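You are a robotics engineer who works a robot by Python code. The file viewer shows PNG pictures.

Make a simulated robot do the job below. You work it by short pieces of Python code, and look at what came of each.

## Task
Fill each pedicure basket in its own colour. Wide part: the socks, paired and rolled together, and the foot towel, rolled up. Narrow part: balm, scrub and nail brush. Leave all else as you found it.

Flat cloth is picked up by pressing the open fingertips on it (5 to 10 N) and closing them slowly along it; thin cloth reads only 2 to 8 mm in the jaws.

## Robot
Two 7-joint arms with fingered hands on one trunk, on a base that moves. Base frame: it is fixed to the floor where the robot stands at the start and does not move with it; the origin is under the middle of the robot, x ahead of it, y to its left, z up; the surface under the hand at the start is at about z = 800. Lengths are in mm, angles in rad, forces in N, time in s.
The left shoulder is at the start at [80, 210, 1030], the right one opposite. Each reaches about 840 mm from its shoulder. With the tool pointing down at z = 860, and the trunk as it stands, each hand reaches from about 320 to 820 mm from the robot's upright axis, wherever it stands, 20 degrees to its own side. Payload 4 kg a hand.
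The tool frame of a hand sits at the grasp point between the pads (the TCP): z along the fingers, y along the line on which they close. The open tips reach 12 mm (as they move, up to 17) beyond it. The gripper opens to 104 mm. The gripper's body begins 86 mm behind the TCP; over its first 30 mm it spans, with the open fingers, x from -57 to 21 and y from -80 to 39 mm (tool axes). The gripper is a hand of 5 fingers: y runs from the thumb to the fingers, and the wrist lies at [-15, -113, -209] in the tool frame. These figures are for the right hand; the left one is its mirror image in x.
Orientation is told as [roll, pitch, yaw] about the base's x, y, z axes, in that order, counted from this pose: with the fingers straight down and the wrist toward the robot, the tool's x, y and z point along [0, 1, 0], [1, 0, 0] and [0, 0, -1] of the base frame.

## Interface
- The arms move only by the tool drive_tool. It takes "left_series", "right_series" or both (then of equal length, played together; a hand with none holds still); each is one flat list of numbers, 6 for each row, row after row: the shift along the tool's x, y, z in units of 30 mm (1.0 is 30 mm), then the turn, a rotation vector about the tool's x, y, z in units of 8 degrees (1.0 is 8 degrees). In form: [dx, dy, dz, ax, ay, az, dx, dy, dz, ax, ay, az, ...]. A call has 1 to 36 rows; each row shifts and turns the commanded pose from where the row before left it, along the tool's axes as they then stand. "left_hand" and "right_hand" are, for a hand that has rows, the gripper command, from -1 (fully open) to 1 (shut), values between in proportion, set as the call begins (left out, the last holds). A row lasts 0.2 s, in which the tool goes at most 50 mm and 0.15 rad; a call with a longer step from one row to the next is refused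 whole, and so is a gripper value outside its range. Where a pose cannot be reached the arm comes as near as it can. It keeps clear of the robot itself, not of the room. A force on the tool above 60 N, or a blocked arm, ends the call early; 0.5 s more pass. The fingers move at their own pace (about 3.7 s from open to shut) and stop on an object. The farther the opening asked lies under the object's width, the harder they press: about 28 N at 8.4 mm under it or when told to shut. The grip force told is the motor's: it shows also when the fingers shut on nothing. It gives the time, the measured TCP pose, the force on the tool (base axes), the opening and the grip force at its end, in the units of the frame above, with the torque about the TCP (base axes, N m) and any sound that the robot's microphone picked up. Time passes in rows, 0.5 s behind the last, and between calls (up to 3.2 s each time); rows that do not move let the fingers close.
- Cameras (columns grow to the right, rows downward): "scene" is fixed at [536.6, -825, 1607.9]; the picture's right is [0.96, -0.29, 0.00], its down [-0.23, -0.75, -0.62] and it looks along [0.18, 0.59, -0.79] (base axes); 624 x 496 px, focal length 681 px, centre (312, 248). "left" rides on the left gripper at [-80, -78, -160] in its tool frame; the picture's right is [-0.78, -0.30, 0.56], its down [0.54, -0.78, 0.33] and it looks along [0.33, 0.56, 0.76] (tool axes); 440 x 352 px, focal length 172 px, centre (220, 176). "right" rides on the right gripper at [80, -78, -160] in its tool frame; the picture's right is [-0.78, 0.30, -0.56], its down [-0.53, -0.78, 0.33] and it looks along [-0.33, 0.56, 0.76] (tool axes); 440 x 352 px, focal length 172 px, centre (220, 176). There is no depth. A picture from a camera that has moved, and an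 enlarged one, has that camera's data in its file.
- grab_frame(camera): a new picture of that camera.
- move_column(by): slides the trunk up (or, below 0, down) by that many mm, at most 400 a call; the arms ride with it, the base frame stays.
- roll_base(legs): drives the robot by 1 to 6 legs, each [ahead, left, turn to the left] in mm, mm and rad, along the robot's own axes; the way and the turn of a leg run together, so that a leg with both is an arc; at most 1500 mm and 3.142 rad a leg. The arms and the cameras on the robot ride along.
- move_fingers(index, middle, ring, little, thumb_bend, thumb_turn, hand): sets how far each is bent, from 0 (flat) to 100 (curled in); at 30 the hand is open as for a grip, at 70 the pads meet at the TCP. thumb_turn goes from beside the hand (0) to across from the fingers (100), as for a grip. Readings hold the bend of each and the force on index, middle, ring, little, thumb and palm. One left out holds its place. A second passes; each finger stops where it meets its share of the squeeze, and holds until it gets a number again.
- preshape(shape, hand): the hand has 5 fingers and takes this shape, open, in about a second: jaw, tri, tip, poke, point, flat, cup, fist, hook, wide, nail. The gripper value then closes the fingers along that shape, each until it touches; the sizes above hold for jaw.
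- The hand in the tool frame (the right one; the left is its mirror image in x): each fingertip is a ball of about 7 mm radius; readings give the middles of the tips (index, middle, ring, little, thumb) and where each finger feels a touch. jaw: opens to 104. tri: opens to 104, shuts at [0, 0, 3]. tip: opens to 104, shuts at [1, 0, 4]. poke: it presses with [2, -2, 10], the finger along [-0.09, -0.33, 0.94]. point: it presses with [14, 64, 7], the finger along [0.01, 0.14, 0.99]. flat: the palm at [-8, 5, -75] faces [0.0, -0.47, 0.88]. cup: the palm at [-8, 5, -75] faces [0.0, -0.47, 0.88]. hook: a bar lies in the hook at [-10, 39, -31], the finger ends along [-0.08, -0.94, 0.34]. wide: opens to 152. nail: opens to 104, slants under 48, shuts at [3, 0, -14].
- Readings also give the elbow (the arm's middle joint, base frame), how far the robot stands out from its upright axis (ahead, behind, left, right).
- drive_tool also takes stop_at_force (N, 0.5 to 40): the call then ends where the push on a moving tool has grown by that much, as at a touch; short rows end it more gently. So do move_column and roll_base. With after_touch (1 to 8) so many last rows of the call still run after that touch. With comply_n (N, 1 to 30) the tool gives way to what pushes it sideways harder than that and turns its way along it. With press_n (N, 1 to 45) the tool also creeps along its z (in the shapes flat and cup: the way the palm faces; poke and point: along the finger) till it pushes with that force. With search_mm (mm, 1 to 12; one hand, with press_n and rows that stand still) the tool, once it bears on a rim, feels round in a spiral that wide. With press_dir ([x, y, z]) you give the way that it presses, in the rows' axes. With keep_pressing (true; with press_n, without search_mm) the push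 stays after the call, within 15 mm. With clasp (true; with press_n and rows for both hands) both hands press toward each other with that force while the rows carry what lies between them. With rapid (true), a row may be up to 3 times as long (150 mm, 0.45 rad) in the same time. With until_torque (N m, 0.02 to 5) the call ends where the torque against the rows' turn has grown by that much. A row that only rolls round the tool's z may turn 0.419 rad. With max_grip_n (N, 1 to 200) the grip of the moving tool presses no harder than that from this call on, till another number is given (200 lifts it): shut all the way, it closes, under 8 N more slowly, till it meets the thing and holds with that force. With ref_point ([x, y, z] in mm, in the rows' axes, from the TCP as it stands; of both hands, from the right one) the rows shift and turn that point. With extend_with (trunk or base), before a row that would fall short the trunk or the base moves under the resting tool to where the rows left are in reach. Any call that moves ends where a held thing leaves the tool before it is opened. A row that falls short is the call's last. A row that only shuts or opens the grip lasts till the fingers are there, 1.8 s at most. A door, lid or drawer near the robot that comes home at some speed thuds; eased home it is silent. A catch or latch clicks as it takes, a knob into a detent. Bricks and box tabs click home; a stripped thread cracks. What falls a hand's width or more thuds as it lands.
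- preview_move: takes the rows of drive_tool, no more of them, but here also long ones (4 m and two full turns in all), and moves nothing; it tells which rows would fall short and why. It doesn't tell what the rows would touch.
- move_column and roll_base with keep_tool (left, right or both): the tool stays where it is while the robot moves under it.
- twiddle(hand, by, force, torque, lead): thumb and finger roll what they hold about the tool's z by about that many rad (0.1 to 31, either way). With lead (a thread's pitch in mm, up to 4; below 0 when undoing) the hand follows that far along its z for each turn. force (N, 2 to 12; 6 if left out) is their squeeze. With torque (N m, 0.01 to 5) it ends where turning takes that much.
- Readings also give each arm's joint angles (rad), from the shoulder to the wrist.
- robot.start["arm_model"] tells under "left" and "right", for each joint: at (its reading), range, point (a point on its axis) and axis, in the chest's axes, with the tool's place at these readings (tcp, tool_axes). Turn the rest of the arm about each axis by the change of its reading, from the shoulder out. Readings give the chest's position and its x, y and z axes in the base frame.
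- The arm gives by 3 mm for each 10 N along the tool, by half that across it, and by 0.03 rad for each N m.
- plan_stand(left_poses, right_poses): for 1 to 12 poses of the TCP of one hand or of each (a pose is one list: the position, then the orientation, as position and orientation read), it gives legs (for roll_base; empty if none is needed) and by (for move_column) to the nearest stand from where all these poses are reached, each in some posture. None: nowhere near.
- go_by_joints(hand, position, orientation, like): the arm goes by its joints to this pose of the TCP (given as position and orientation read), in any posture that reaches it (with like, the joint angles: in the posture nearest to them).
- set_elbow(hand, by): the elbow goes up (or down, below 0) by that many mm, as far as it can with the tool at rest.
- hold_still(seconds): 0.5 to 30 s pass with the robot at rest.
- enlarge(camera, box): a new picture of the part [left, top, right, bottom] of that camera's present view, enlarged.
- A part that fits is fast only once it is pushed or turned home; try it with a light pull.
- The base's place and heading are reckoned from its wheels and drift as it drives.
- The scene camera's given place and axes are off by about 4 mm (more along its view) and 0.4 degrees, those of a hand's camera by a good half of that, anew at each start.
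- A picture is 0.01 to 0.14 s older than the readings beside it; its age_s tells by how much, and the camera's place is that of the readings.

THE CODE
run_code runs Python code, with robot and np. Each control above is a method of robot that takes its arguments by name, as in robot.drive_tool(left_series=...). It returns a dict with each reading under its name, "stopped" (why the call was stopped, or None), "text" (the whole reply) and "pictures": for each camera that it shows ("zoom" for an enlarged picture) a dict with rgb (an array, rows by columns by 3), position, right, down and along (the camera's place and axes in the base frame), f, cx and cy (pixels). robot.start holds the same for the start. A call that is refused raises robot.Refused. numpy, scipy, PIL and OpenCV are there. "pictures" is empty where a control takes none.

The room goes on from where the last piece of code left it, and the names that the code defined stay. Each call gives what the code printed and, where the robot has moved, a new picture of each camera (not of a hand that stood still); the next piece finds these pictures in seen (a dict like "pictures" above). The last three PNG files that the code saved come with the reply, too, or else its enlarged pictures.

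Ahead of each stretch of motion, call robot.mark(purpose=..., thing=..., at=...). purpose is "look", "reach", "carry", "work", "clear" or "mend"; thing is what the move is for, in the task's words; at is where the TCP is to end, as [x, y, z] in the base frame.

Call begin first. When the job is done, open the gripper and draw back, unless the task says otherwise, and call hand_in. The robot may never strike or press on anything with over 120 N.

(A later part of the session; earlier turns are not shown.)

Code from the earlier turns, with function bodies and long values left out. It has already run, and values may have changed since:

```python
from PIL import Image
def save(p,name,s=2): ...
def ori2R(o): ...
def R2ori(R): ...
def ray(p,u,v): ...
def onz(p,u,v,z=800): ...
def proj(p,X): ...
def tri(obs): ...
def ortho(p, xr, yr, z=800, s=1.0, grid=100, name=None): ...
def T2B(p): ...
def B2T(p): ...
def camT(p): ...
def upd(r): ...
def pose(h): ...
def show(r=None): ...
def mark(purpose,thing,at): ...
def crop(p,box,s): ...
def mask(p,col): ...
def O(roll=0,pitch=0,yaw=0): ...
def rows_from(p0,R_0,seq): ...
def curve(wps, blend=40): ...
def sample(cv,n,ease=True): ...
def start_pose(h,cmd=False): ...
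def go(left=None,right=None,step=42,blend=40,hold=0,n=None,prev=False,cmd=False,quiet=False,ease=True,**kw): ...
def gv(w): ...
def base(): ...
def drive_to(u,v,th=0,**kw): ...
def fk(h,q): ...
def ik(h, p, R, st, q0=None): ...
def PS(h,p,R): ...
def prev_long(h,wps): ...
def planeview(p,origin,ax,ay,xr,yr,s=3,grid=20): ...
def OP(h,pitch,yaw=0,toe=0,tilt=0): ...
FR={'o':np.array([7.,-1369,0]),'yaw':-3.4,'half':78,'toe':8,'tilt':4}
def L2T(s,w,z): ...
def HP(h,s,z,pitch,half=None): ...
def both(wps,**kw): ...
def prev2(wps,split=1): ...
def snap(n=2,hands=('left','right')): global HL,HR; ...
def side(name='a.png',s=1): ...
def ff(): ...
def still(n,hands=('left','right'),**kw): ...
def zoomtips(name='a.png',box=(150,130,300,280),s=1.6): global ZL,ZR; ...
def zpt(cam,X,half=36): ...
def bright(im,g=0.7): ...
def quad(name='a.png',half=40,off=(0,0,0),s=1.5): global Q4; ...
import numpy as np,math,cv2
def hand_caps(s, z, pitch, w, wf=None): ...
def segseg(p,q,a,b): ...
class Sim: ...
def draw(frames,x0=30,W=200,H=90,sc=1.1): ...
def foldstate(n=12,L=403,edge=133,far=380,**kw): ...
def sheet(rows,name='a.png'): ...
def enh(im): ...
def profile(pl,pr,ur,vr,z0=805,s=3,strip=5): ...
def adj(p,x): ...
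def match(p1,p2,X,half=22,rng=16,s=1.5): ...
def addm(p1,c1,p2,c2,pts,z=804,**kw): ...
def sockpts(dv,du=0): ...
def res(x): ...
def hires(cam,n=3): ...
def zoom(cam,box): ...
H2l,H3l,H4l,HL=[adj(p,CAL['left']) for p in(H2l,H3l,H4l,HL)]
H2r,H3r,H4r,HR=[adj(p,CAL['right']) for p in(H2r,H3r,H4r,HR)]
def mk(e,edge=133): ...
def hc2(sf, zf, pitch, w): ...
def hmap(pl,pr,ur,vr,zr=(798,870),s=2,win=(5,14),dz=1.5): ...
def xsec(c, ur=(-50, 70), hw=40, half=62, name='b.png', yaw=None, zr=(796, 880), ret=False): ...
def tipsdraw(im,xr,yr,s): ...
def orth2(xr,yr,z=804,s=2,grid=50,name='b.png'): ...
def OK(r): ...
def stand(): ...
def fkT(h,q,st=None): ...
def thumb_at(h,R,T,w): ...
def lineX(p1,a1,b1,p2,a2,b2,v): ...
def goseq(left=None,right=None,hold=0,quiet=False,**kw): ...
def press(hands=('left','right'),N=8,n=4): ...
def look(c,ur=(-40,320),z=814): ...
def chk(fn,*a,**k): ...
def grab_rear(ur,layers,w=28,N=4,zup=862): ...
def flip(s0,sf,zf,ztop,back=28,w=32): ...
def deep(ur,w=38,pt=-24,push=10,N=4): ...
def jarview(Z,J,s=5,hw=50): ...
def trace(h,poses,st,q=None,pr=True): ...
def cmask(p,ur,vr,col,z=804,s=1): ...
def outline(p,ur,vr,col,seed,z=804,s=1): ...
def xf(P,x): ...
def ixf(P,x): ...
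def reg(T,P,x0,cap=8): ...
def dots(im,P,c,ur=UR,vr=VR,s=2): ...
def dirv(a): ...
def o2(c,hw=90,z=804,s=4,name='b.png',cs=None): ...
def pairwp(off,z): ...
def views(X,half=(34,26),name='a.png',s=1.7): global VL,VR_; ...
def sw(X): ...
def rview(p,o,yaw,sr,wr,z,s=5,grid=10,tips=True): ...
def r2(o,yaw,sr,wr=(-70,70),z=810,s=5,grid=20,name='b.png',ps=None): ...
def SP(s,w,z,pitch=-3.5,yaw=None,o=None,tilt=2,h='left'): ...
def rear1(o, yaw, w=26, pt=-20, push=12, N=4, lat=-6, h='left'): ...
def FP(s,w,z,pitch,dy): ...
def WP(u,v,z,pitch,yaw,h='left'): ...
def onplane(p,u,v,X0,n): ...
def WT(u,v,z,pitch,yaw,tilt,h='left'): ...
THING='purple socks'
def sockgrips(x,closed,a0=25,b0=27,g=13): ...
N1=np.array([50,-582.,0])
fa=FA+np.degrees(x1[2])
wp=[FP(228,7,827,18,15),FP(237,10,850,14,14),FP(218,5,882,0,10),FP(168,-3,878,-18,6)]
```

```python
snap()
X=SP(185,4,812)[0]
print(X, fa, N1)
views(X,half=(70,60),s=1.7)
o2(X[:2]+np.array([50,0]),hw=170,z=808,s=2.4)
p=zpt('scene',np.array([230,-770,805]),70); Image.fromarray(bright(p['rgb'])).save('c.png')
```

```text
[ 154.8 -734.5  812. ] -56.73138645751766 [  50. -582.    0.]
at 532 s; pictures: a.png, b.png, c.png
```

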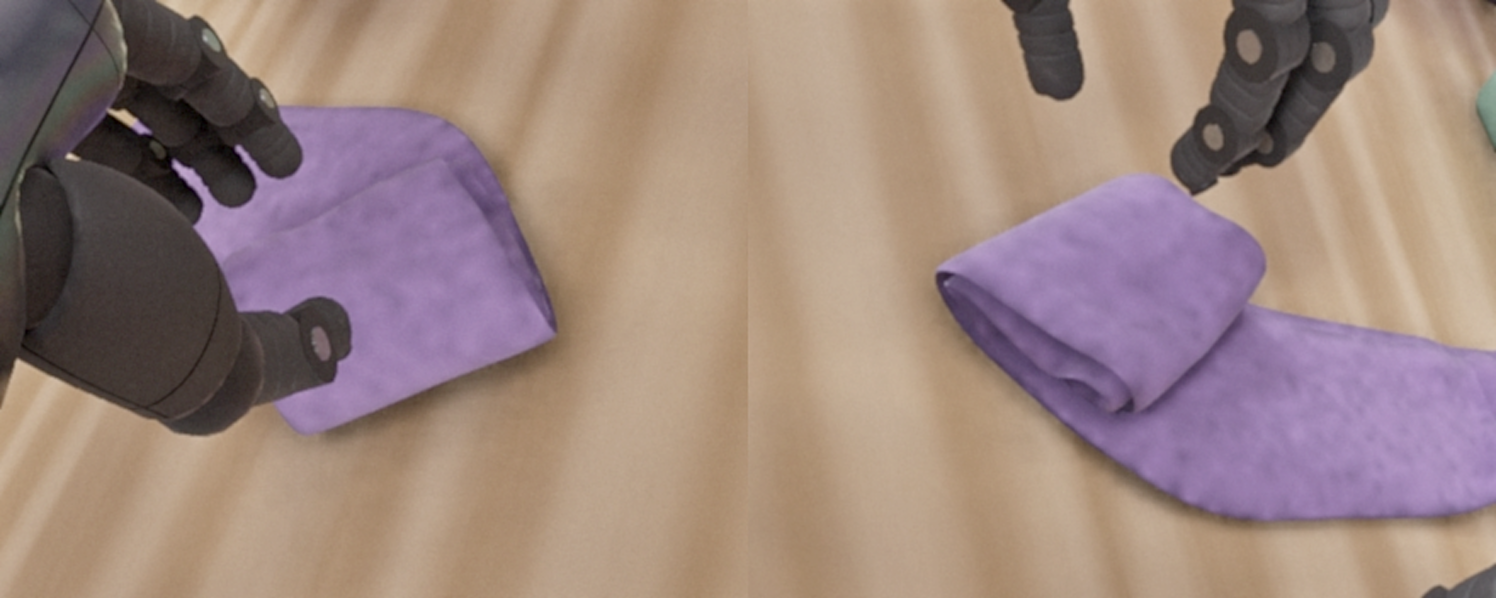

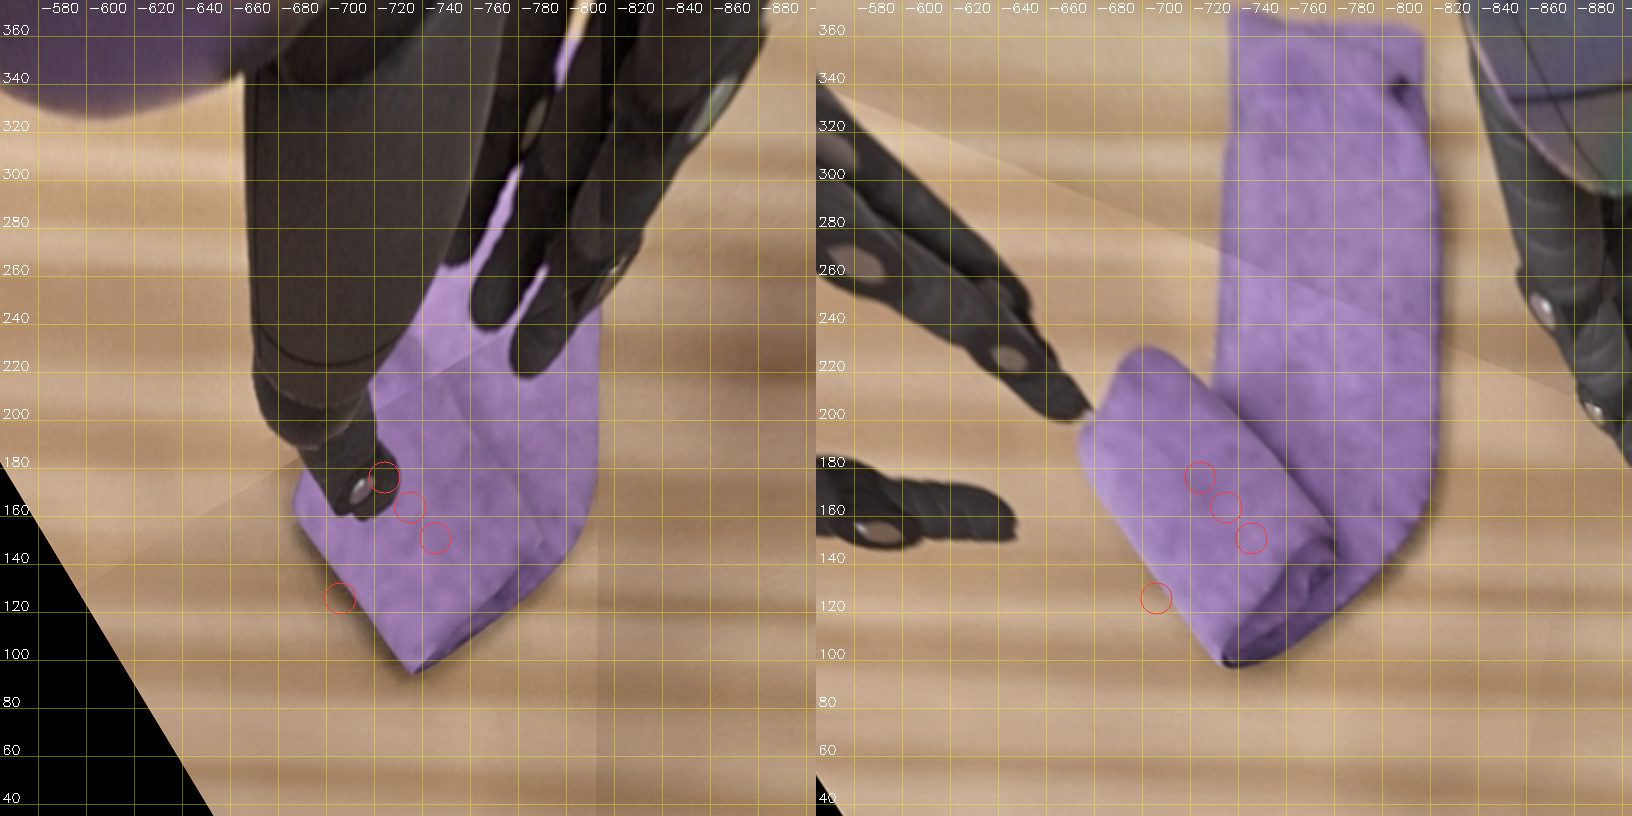

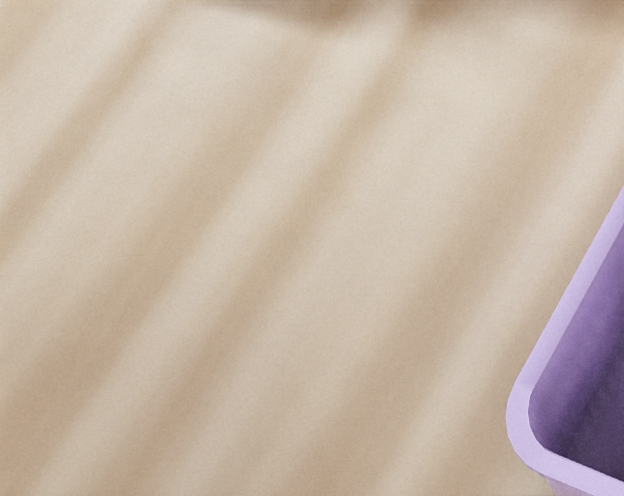

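```python
o3=SP(151,-2,0)[0]; print(o3)
s3=rear1(o3, fa+3, w=36, pt=-22, push=14, lat=-5)
show()
views(pose('left')[0]+np.array([5,-8,-5]),half=(60,50),s=1.5)
```

```text
[ 131.2 -709.3    0. ]
left ff [0.0, 0.0, 0.0, 0.0, 4.9, 0.0] tips [[143.1, -745.5, 827.1], [157.2, -735.3, 826.9], [171.0, -725.7, 830.8], [121.3, -704.7, 809.2]]
right ff [0.0, 0.0, 0.1, 0.0, 0.1, 0.0] tips [[133.4, -915.1, 881.1], [146.5, -926.9, 881.5], [159.6, -938.1, 885.5], [109.2, -951.0, 882.4]]
left [ 143.1 -734.5  821.1] [ -2. -22. -54.] F [-1.4 -0.9  3.8] w 0.2 g 15.8 elb [-236.6 -646.6  929. ] q [0.07, -0.01, 0.18, 1.65, 0.99, -1.32, -1.29]
right [ 124.5 -935.2  884.9] [ 0.  0. 47.] F [0.7 1.6 0.1] w 27.8 g 0.1 elb [  -34.4 -1296.8  1194. ] q [0.85, 1.42, -2.02, 1.94, 0.89, -0.63, 0.59]
base [-297.2 -849.4] -0.004 chest z 1229.2 t 535.5
left ff [0.1, 0.1, 0.0, 0.1, 0.1, 0.1] tips [[141.7, -746.1, 819.2], [157.6, -735.5, 819.3], [167.8, -721.3, 820.2], [137.9, -727.3, 812.4]]
right ff [0.0, 0.1, 0.1, 0.0, 0.0, 0.0] tips [[133.7, -915.3, 880.8], [146.7, -927.1, 881.1], [159.9, -938.3, 885.2], [109.5, -951.1, 882.1]]
left [ 143.1 -734.5  821.1] [ -2. -22. -54.] F [-1.4 -0.9  3.8] w 0.2 g 15.8 elb [-236.6 -646.6  929. ] q [0.07, -0.01, 0.18, 1.65, 0.99, -1.32, -1.29]
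right [ 124.5 -935.2  884.9] [ 0.  0. 47.] F [0.7 1.6 0.1] w 27.8 g 0.1 elb [  -34.4 -1296.8  1194. ] q [0.85, 1.42, -2.02, 1.94, 0.89, -0.63, 0.59]
base [-297.2 -849.4] -0.004 chest z 1229.2 t 535.5
at 536 s; pictures: scene, left, a.png
```

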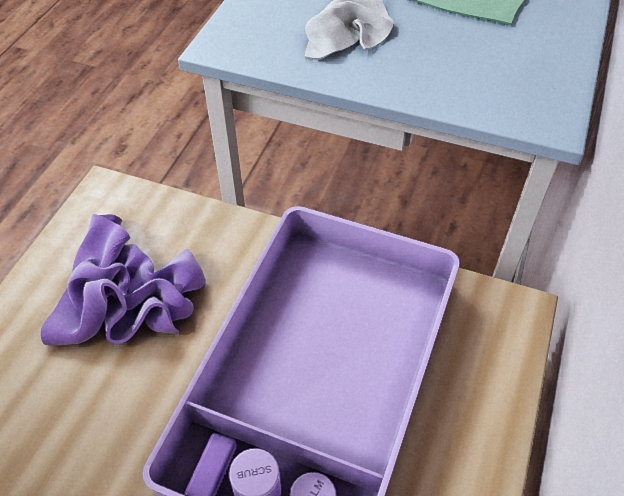

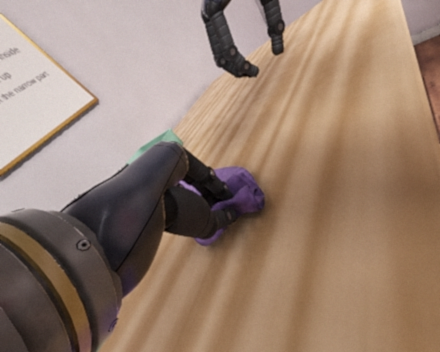

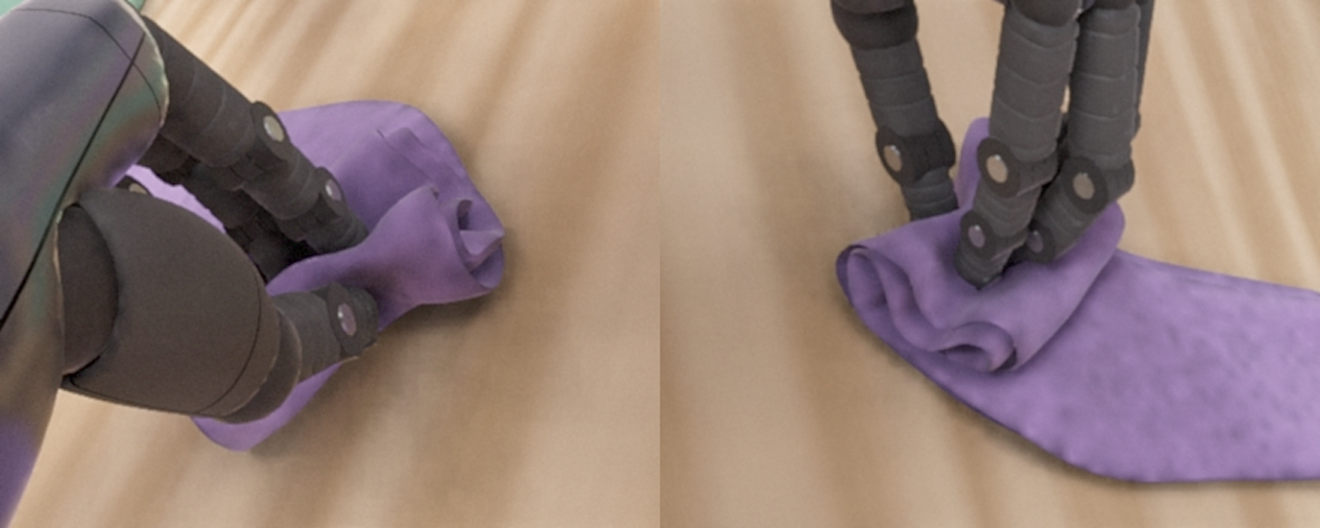

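```python
wp=[WP(150,-744,846,-14,-52),WP(169,-757,868,-2,-44),WP(197,-769,868,12,-27),WP(229,-775,859,25,-11),WP(247,-777,841,30,-4)]
chk(go,left=wp,step=20,blend=10)
mark('work',THING,wp[-1][0])
OK(go(left=wp,step=20,blend=10,hold=1,quiet=True)); show(); ff()
views(np.array([225,-772,820]),half=(64,54),s=1.6)
```

```text
left [ 247.  -777.3  838.7] [-2. 30. -4.] F [-3.6 -0.2  1. ] w 0.0 g 16.3 elb [ -28.9 -687.5  998. ] q [-0.24, 0.76, 0.01, 1.01, 0.0, -1.65, 0.18]
right [ 124.6 -935.4  885. ] [ 0.  0. 47.] F [0.6 1.5 0.1] w 27.8 g 0.1 elb [  -35.2 -1297.4  1194. ] q [0.85, 1.42, -2.02, 1.94, 0.89, -0.63, 0.59]
base [-297.2 -849.3] -0.004 chest z 1229.2 t 542.4
left ff [0.1, 0.0, 0.0, 0.1, 0.0, 0.0] tips [[250.0, -783.2, 831.1], [252.3, -767.0, 830.3], [248.6, -749.7, 838.0], [237.3, -774.4, 840.9]]
right ff [0.0, 0.0, 0.0, 0.0, 0.0, 0.1] tips [[133.8, -915.5, 880.9], [146.9, -927.3, 881.2], [160.0, -938.4, 885.3], [109.6, -951.3, 882.2]]
at 542 s; pictures: scene, left, a.png
```

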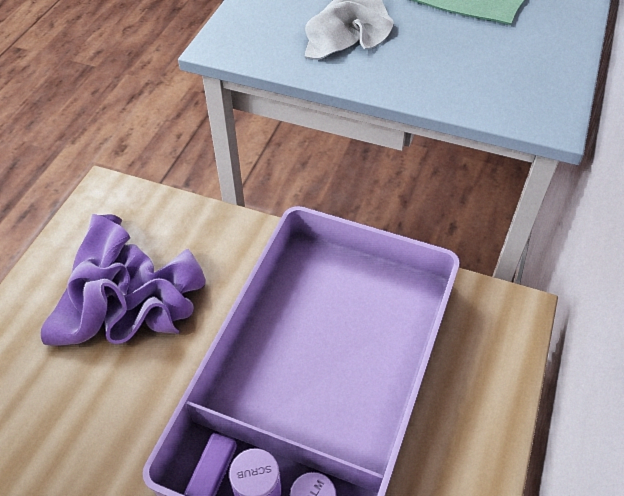

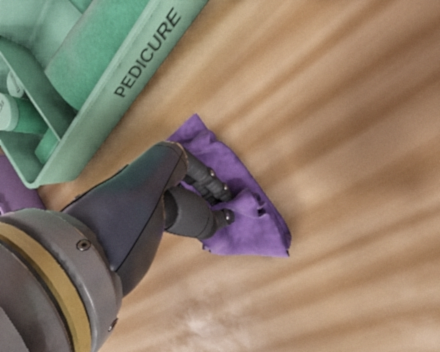

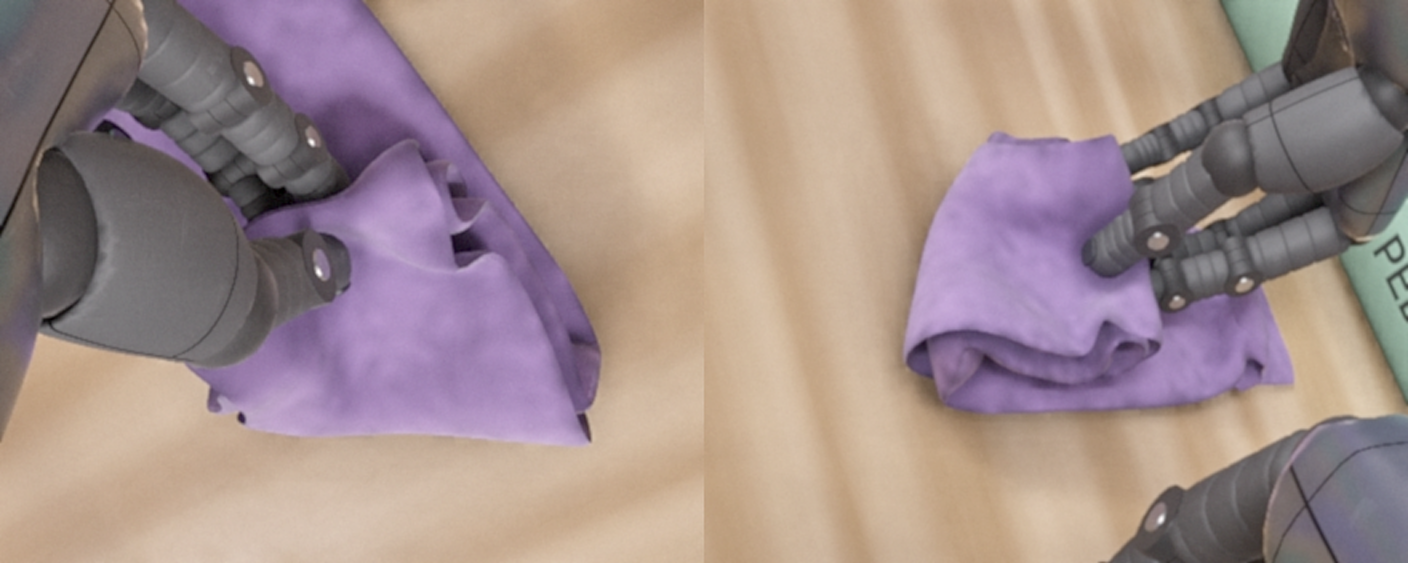

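```python
wp=[WP(250,-777,838,30,-4),WP(268,-778,850,28,-4),WP(268,-776,878,14,-8),WP(205,-768,884,-18,-18)]
chk(go,left=wp,step=24,blend=10)
mark('clear',THING,wp[-1][0])
r=go(left=[wp[0]],n=3,ease=False,left_hand=gv(22),quiet=True)
r=go(left=wp[1:],step=24,blend=10,hold=1,quiet=True); show()
snap()
views(np.array([215,-772,815]),half=(64,54),s=1.6)
o2(np.array([255,-772]),hw=130,z=808,s=3)
```

```text
left [ 204.7 -767.9  883.9] [ -2. -18. -18.] F [ 0.2 -0.5  1. ] w 21.3 g 0.2 elb [-227.  -639.4  929. ] q [-0.18, 0.03, -0.01, 1.88, 0.15, -0.95, -0.13]
right [ 124.7 -935.2  884.9] [ 0.  0. 47.] F [ 0.5  1.6 -0.1] w 27.8 g 0.0 elb [  -34.4 -1296.8  1194. ] q [0.85, 1.42, -2.02, 1.94, 0.89, -0.63, 0.59]
base [-297.2 -849.3] -0.004 chest z 1229.2 t 546.7
at 547 s; pictures: scene, left, a.png, b.png
```

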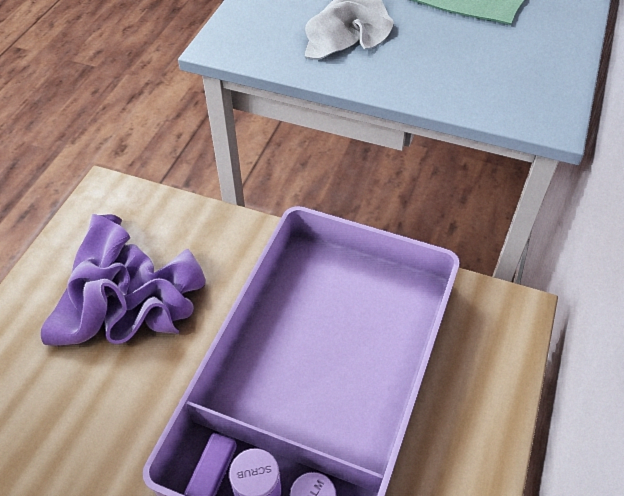

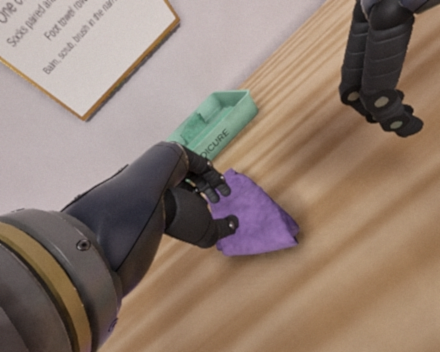

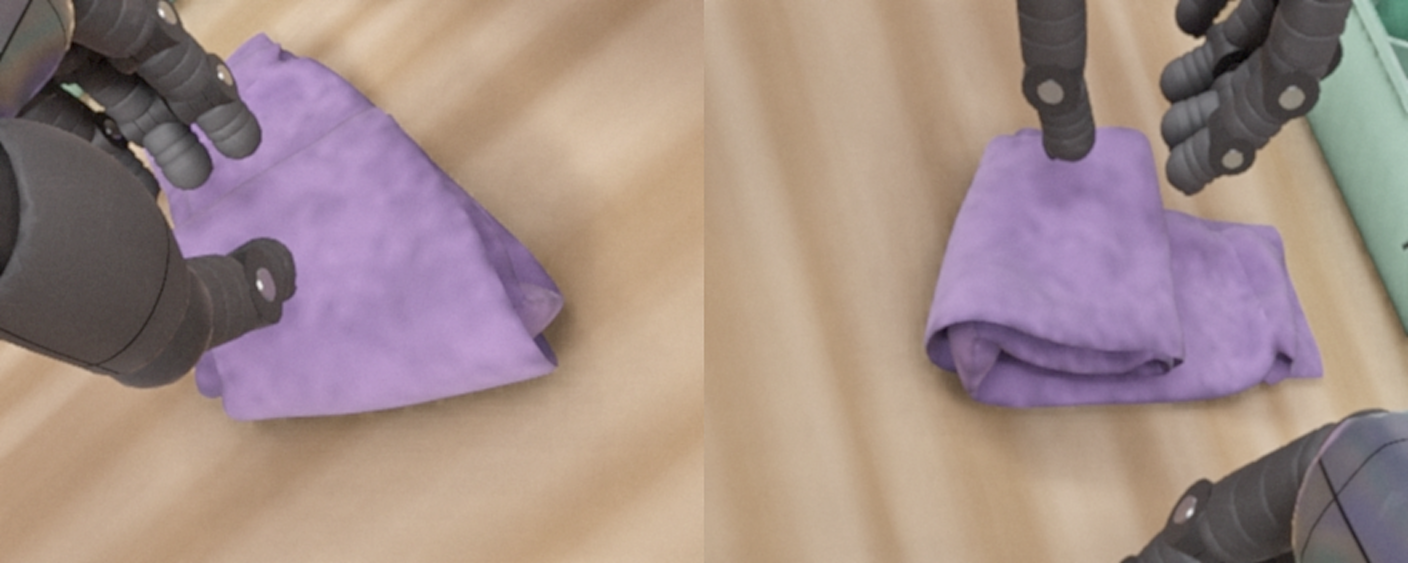

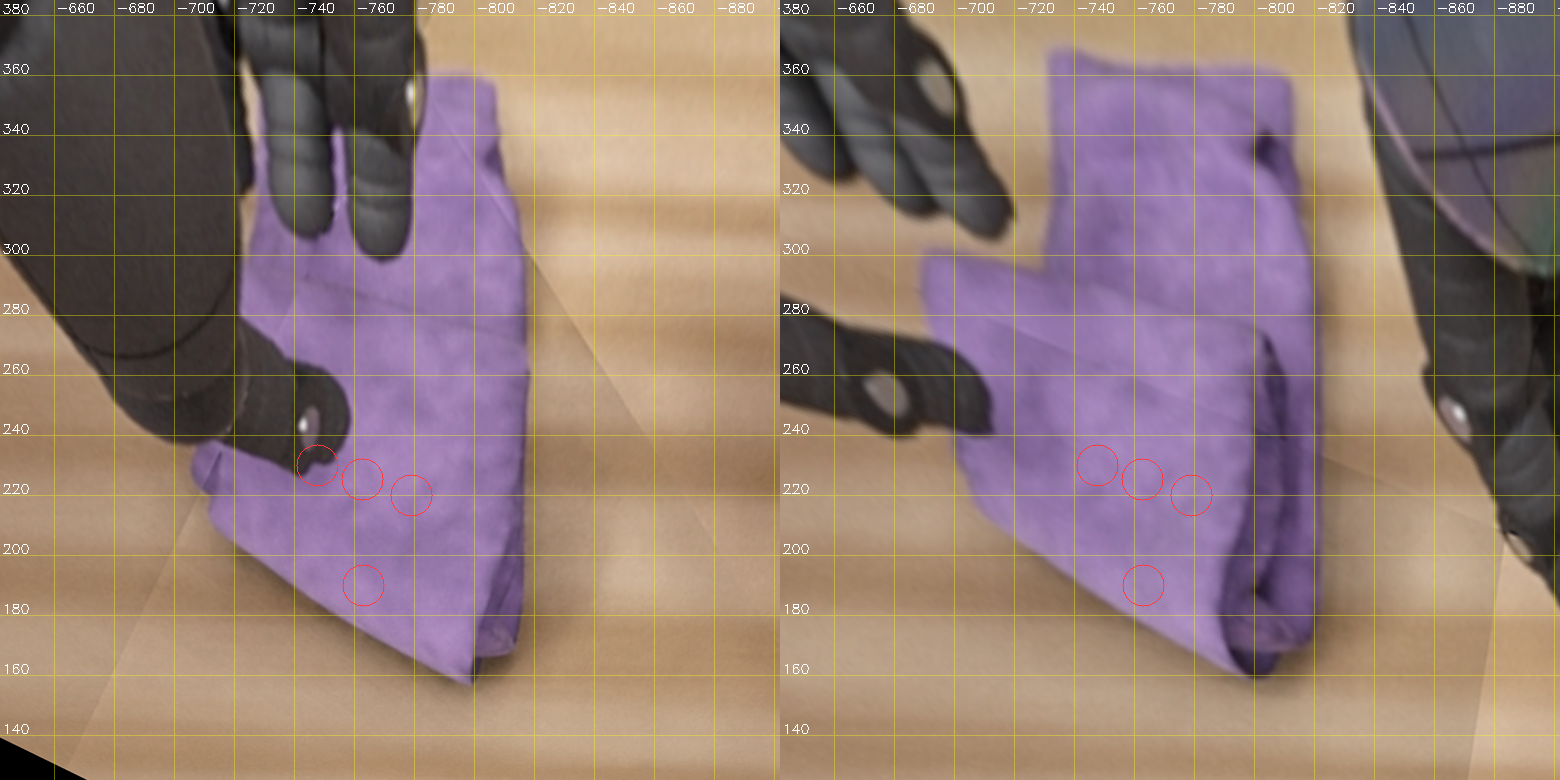

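```python
ST_=zoom('scene',[25,195,225,355]); Image.fromarray(cv2.resize(bright(ST_['rgb']),None,fx=2.2,fy=2.2,interpolation=cv2.INTER_CUBIC)).save('a.png')
Image.fromarray(bright(ortho(ST_,(40,340),(-360,-40),z=806,s=3.2,grid=20))).save('b.png')
print(ST_['position'])
print(FR)
```

```text
[ 609.7 -632.4 1607.9]
{'o': array([ 500., -802.,    0.]), 'yaw': 3.2, 'half': 80.5, 'toe': 10, 'tilt': 2}
at 547 s; pictures: a.png, b.png
```

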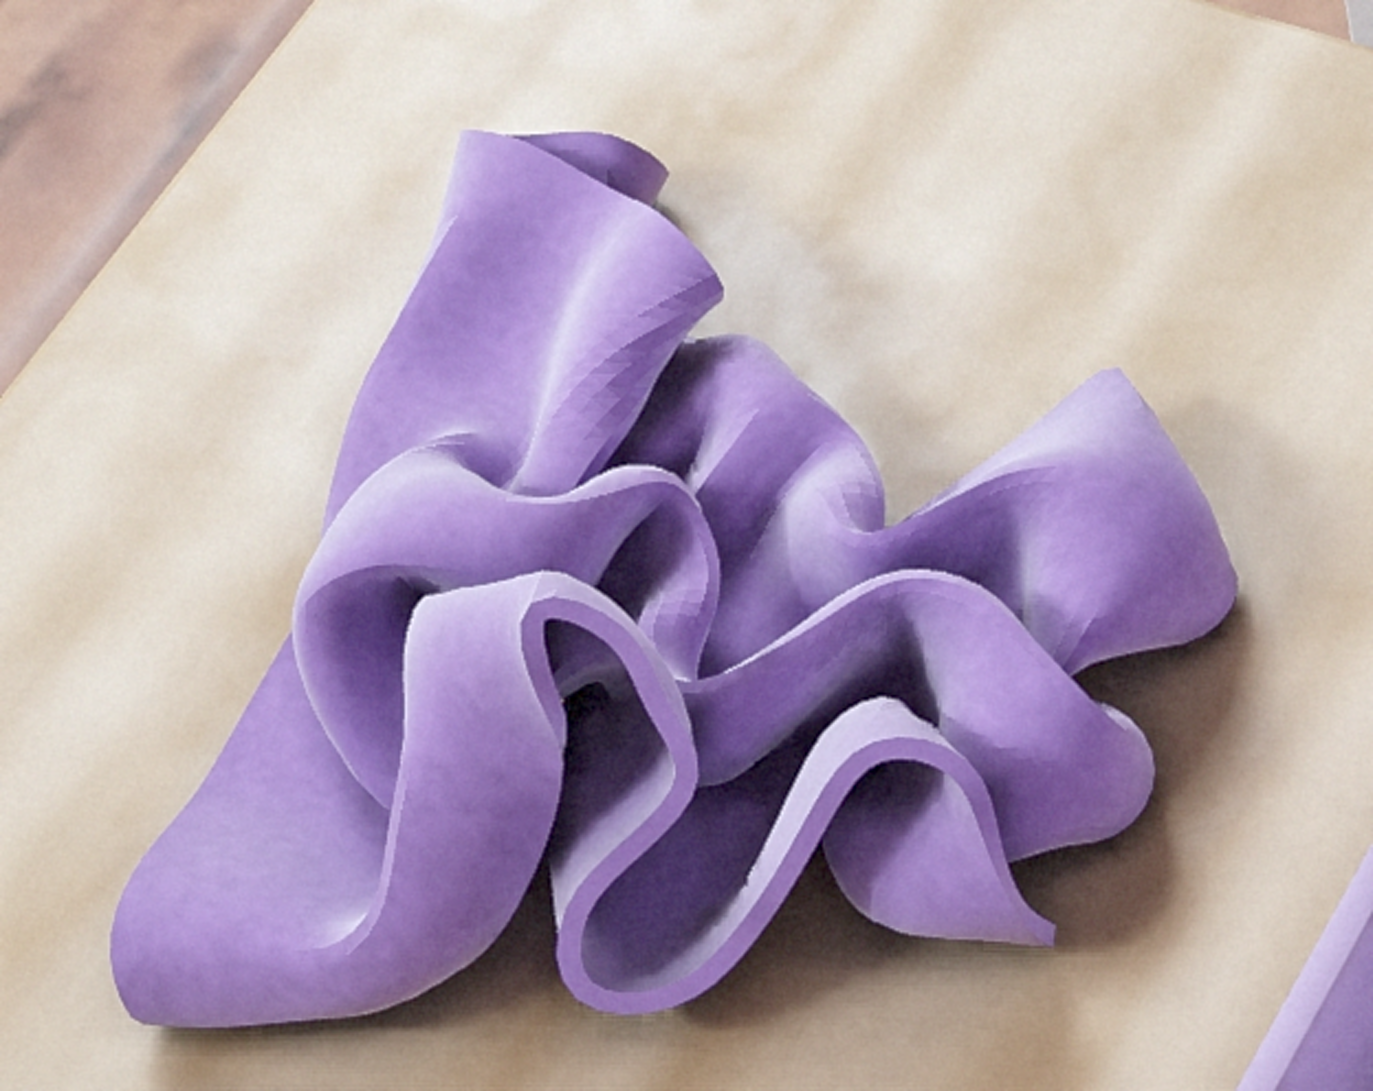

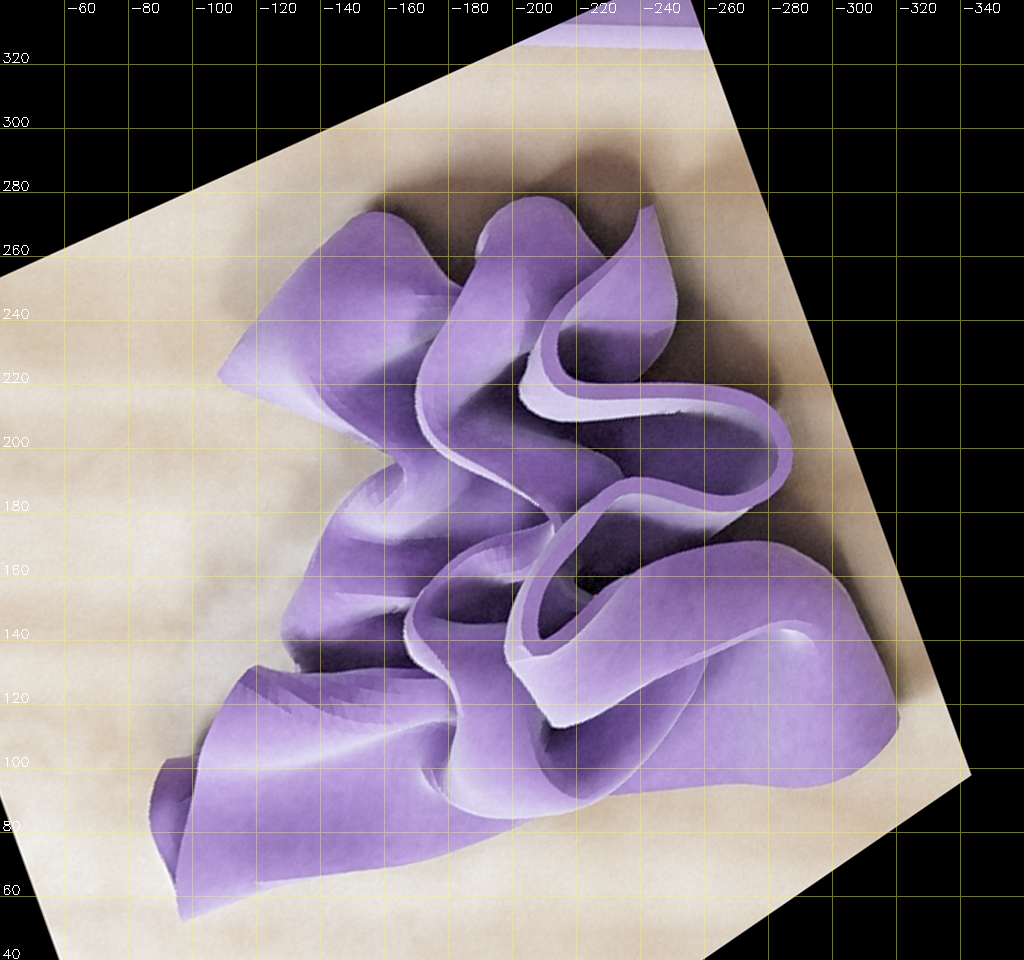

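```python
o4=np.array([182.,-758,0])
s4=rear1(o4, -20, w=48, pt=-22, push=18, lat=-3)
show()
views(pose('left')[0]+np.array([12,-3,-5]),half=(64,54),s=1.6)
```

```text
left ff [0.1, 0.0, 0.0, 0.0, 3.7, 0.0] tips [[225.5, -783.3, 831.8], [231.5, -767.9, 831.8], [235.5, -751.8, 834.8], [172.1, -757.8, 809.5]]
right ff [0.1, 0.0, 0.1, 0.0, 0.1, 0.1] tips [[133.3, -915.2, 881.2], [146.3, -927.0, 881.6], [159.4, -938.2, 885.6], [109.1, -951.1, 882.5]]
left [ 214.9 -773.6  824.9] [ -2. -22. -20.] F [-0.1 -1.7  5. ] w 0.5 g 15.7 elb [-244.4 -636.2  930. ] q [-0.18, -0.03, -0.0, 1.69, 0.27, -0.65, -0.29]
right [ 124.6 -935.4  884.9] [ 0.  0. 47.] F [ 0.4  1.4 -0.2] w 27.8 g 0.1 elb [  -34.4 -1296.8  1194. ] q [0.85, 1.42, -2.02, 1.94, 0.89, -0.63, 0.59]
base [-297.2 -849.3] -0.004 chest z 1229.2 t 551.2
left ff [0.0, 0.1, 0.0, 0.0, 0.0, 0.1] tips [[217.7, -781.0, 822.7], [224.9, -765.7, 823.1], [227.3, -747.9, 824.0], [202.1, -769.2, 815.5]]
right ff [0.1, 0.1, 0.0, 0.0, 0.0, 0.0] tips [[133.7, -915.5, 880.8], [146.8, -927.3, 881.1], [159.9, -938.5, 885.2], [109.5, -951.4, 882.1]]
left [ 214.9 -773.6  824.9] [ -2. -22. -20.] F [-0.1 -1.7  5. ] w 0.5 g 15.7 elb [-244.4 -636.2  930. ] q [-0.18, -0.03, -0.0, 1.69, 0.27, -0.65, -0.29]
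right [ 124.6 -935.4  884.9] [ 0.  0. 47.] F [ 0.4  1.4 -0.2] w 27.8 g 0.1 elb [  -34.4 -1296.8  1194. ] q [0.85, 1.42, -2.02, 1.94, 0.89, -0.63, 0.59]
base [-297.2 -849.3] -0.004 chest z 1229.2 t 551.2
at 552 s; pictures: scene, left, a.png
```

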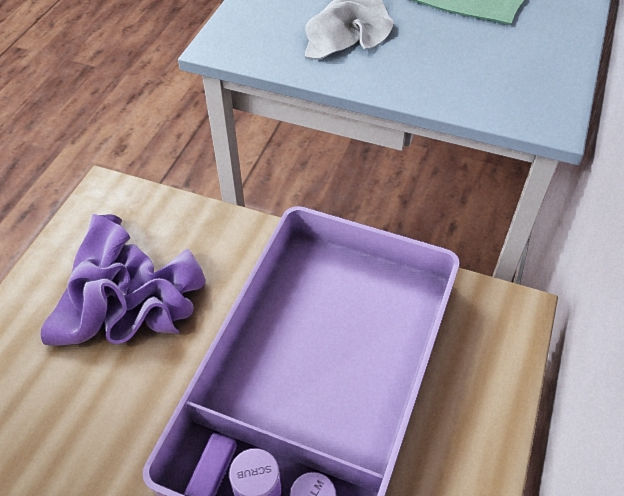

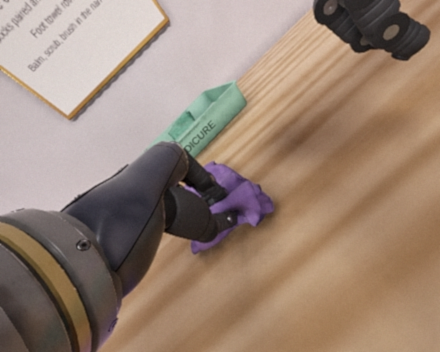

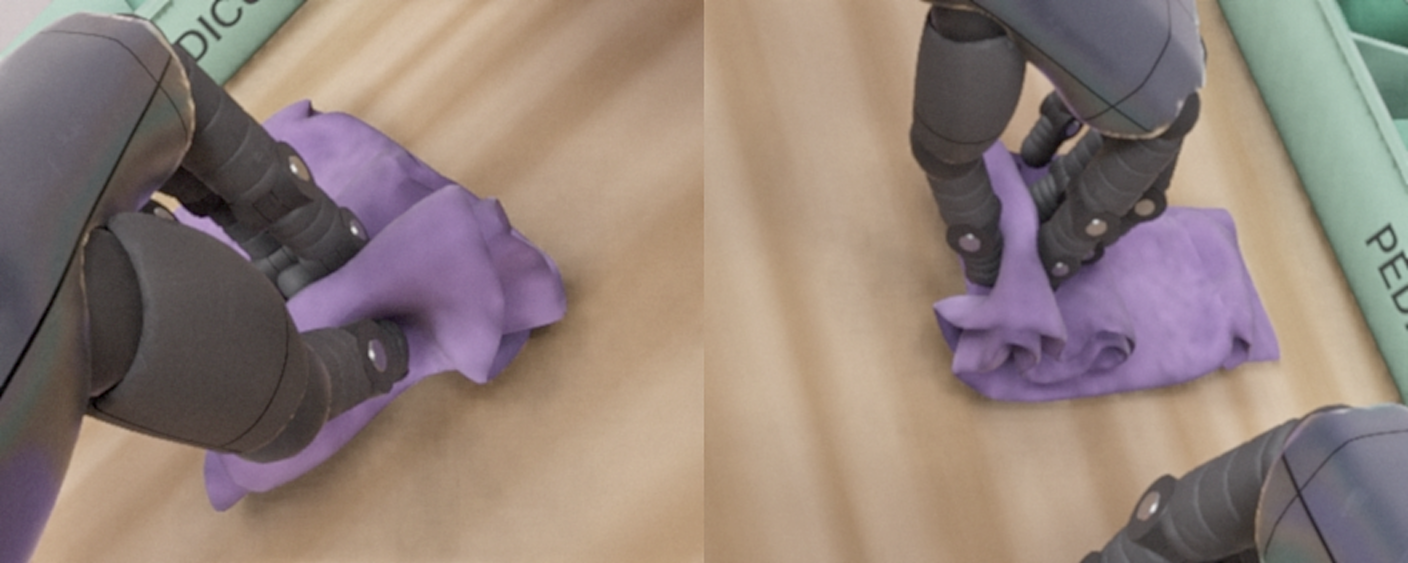

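```python
wl=[WP(228,-774,862,-14,-19),WP(262,-772,950,-6,-14),WT(285,-768,1055,-4,-10,6)]
wr=[(np.array([135,-945,930.]),OP('right',-4,47,0,0)),(np.array([175,-965,1010.]),OP('right',-10,47,0,0))]
chk(go,left=wl,right=wr,step=26,blend=20)
mark('carry',THING,wl[-1][0])
OK(go(left=wl,right=wr,step=26,blend=20,hold=2,quiet=True)); show()
snap()
views(pose('left')[0]+np.array([-10,0,-80]),half=(80,90),s=1.6)
```

```text
left [ 285.5 -766.5 1051.4] [ -6.  -4. -10.] F [-1.8 -0.4 -1.7] w 0.0 g 15.7 elb [ -13.5 -679.7 1010. ] q [-0.18, 0.82, 0.02, 1.62, 0.08, -1.72, 0.06]
right [ 174.5 -964.7 1010.3] [ -0. -10.  47.] F [-0.8  0.4  1.2] w 27.8 g 0.0 elb [  -77.3 -1321.4  1285. ] q [1.0, 1.74, -1.81, 1.96, 1.47, -0.48, 0.21]
base [-297.2 -849.3] -0.004 chest z 1230.2 t 555.1
at 556 s; pictures: scene, right, left, a.png
```

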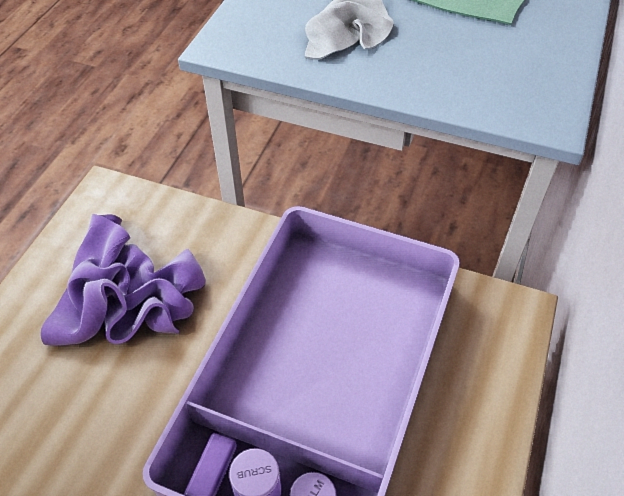

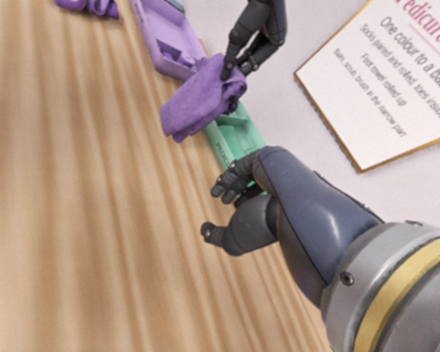

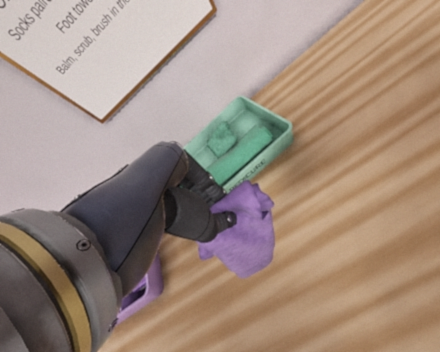

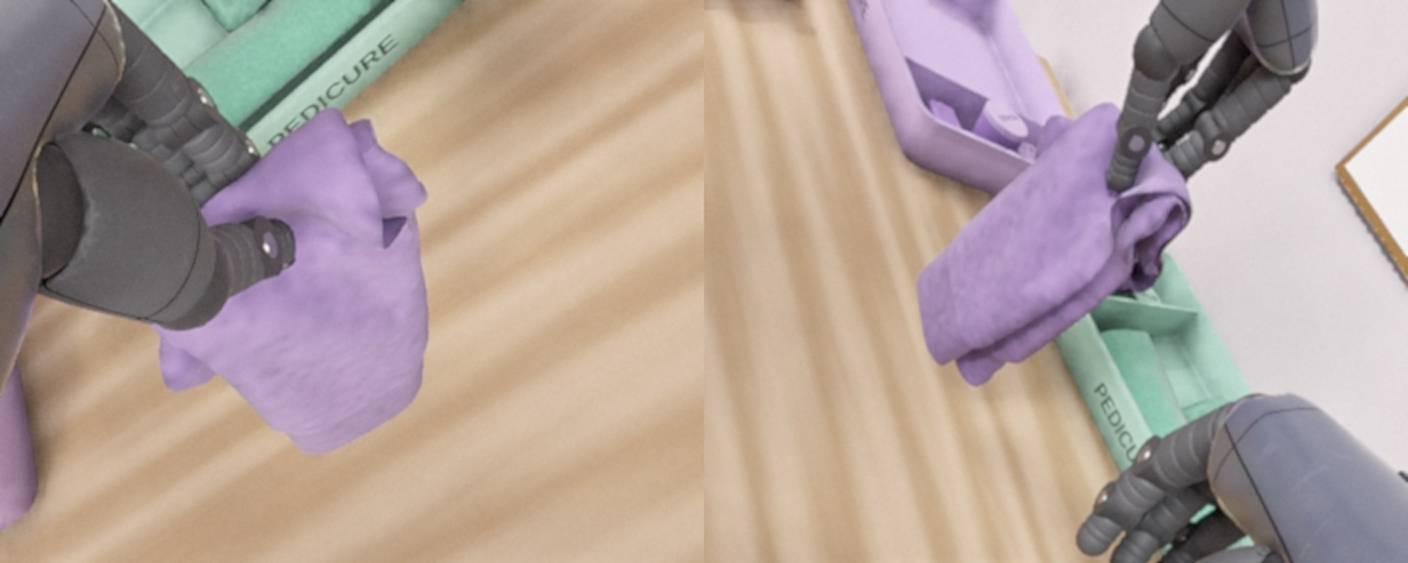

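```python
T=pose('left')[0]
for a,b in (((312,450),(920,275)),((418,398),(943,365))):
    X,e=tri([(VL,a[0]/1.6,a[1]/1.6),(VR_,(b[0]-704)/1.6,b[1]/1.6)]); print((X-T).round(),np.round(e,1))
st=(-136,-385,0,1230)
trace('left',[WT(446,-302,1055,-4,-10,6),WT(590,-205,1040,-6,-6,6),WT(600,-200,975,-6,-4,6),WT(530,-200,915,-2,-4,4),WT(480,-200,888,4,-4,2),WT(505,-200,876,16,-4,2),WT(532,-200,846,26,-4,2)],st)
```

```text
[ -34.   84. -177.] [0.6 0.6]
[ -33.   22. -197.] [7.2 7.2]
left [ 446. -302. 1055.] [ -6.  -4. -10.] e 0.0 [-0.2  0.8  0.   1.6  0.1 -1.7  0.1] elb [ 146. -214. 1013.]
left [ 590. -205. 1040.] [-6. -6. -6.] e 0.0 [ 0.   1.1  0.1  0.9  0.1 -1.3 -0.1] elb [ 202. -174. 1078.]
left [ 600. -200.  975.] [-6. -6. -4.] e 0.0 [ 0.   1.   0.1  0.9  0.1 -1.1 -0.1] elb [ 188. -174. 1057.]
left [ 530. -200.  915.] [-4. -2. -4.] e 0.0 [-0.   0.8  0.1  1.2  0.1 -1.2 -0.1] elb [ 134. -178.  999.]
left [ 480. -200.  888.] [-2.  4. -4.] e 0.0 [-0.   0.7  0.1  1.3  0.1 -1.4 -0.1] elb [ 108. -179.  979.]
left [ 505. -200.  876.] [-2. 16. -4.] e 0.0 [-0.   0.9  0.   0.9  0.  -1.4 -0.1] elb [ 164. -178. 1026.]
left [ 532. -200.  846.] [-2. 26. -4.] e 0.0 [-0.   1.3  0.   0.1  0.  -1.2 -0.1] elb [ 223. -176. 1122.]
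at 556 s; pictures: none, as the robot has not moved
```

```python
wl=[WT(292,-772,1098,-10,-8,12)]
chk(go,left=wl,step=20)
mark('carry',THING,np.array([455,-305,1098.]))
OK(go(left=wl,step=16,quiet=True))
drive_to(-138,-388,0)
snap()
side(s=0.5)
```

```text
left [ 452.7 -306.1 1098. ] [-12. -10.  -7.] F [-0.6 -0.4 -1.1] w 0.0 g 16.2 elb [ 156.3 -223.5 1019. ] q [-0.19, 0.87, 0.07, 1.67, 0.13, -1.71, 0.12]
right [ 338.6 -500.6 1010.3] [ -0. -10.  48.] F [1.4 1.  1.6] w 27.8 g 0.1 elb [  88.5 -868.1 1257. ] q [1.03, 1.66, -1.75, 1.96, 1.45, -0.56, 0.18]
base [-134.2 -396.6] 0.009 chest z 1226.8 t 561.6
at 564 s; pictures: scene, right, left, a.png
```

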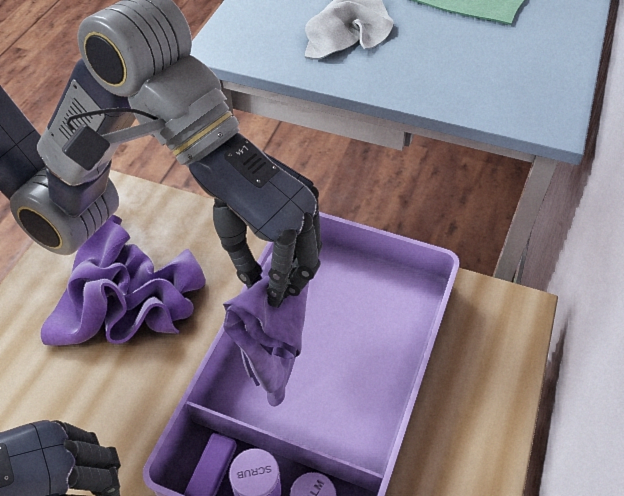

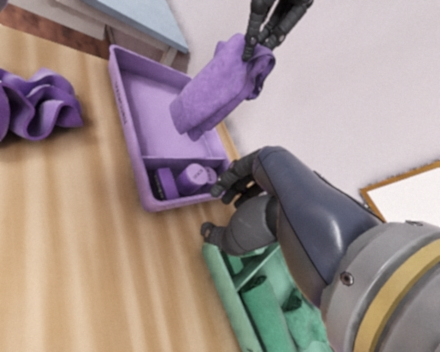

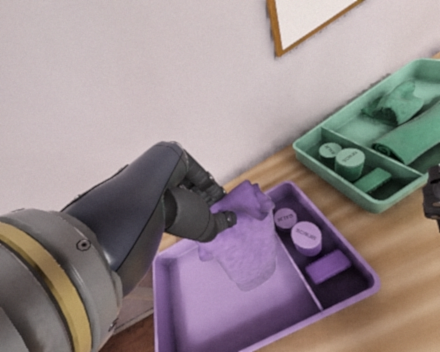

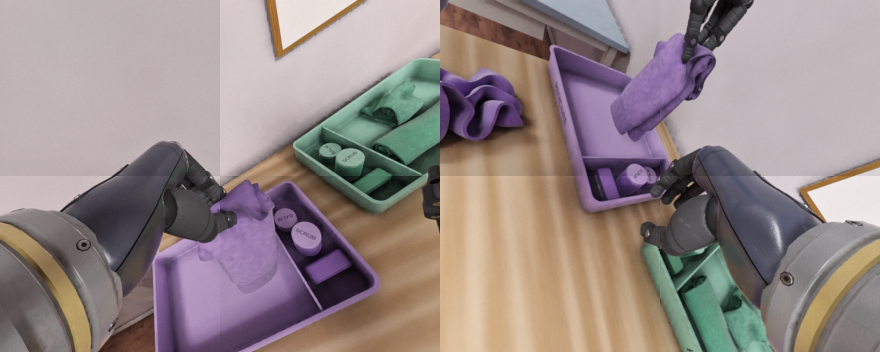

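```python
SC=zoom('scene',[130,190,480,470])
Image.fromarray(np.hstack([bright(ortho(p,(300,640),(-480,0),z=864,s=1.1,grid=50),.85) for p in(HL,HR,SC)])).save('b.png')
views(pose('left')[0]+np.array([-20,20,-110]),half=(70,80),s=1.6)
SZ=zoom('scene',[180,260,360,420]); Image.fromarray(bright(SZ['rgb'])).save('c.png')
```

```text
at 565 s; pictures: b.png, a.png, c.png
```

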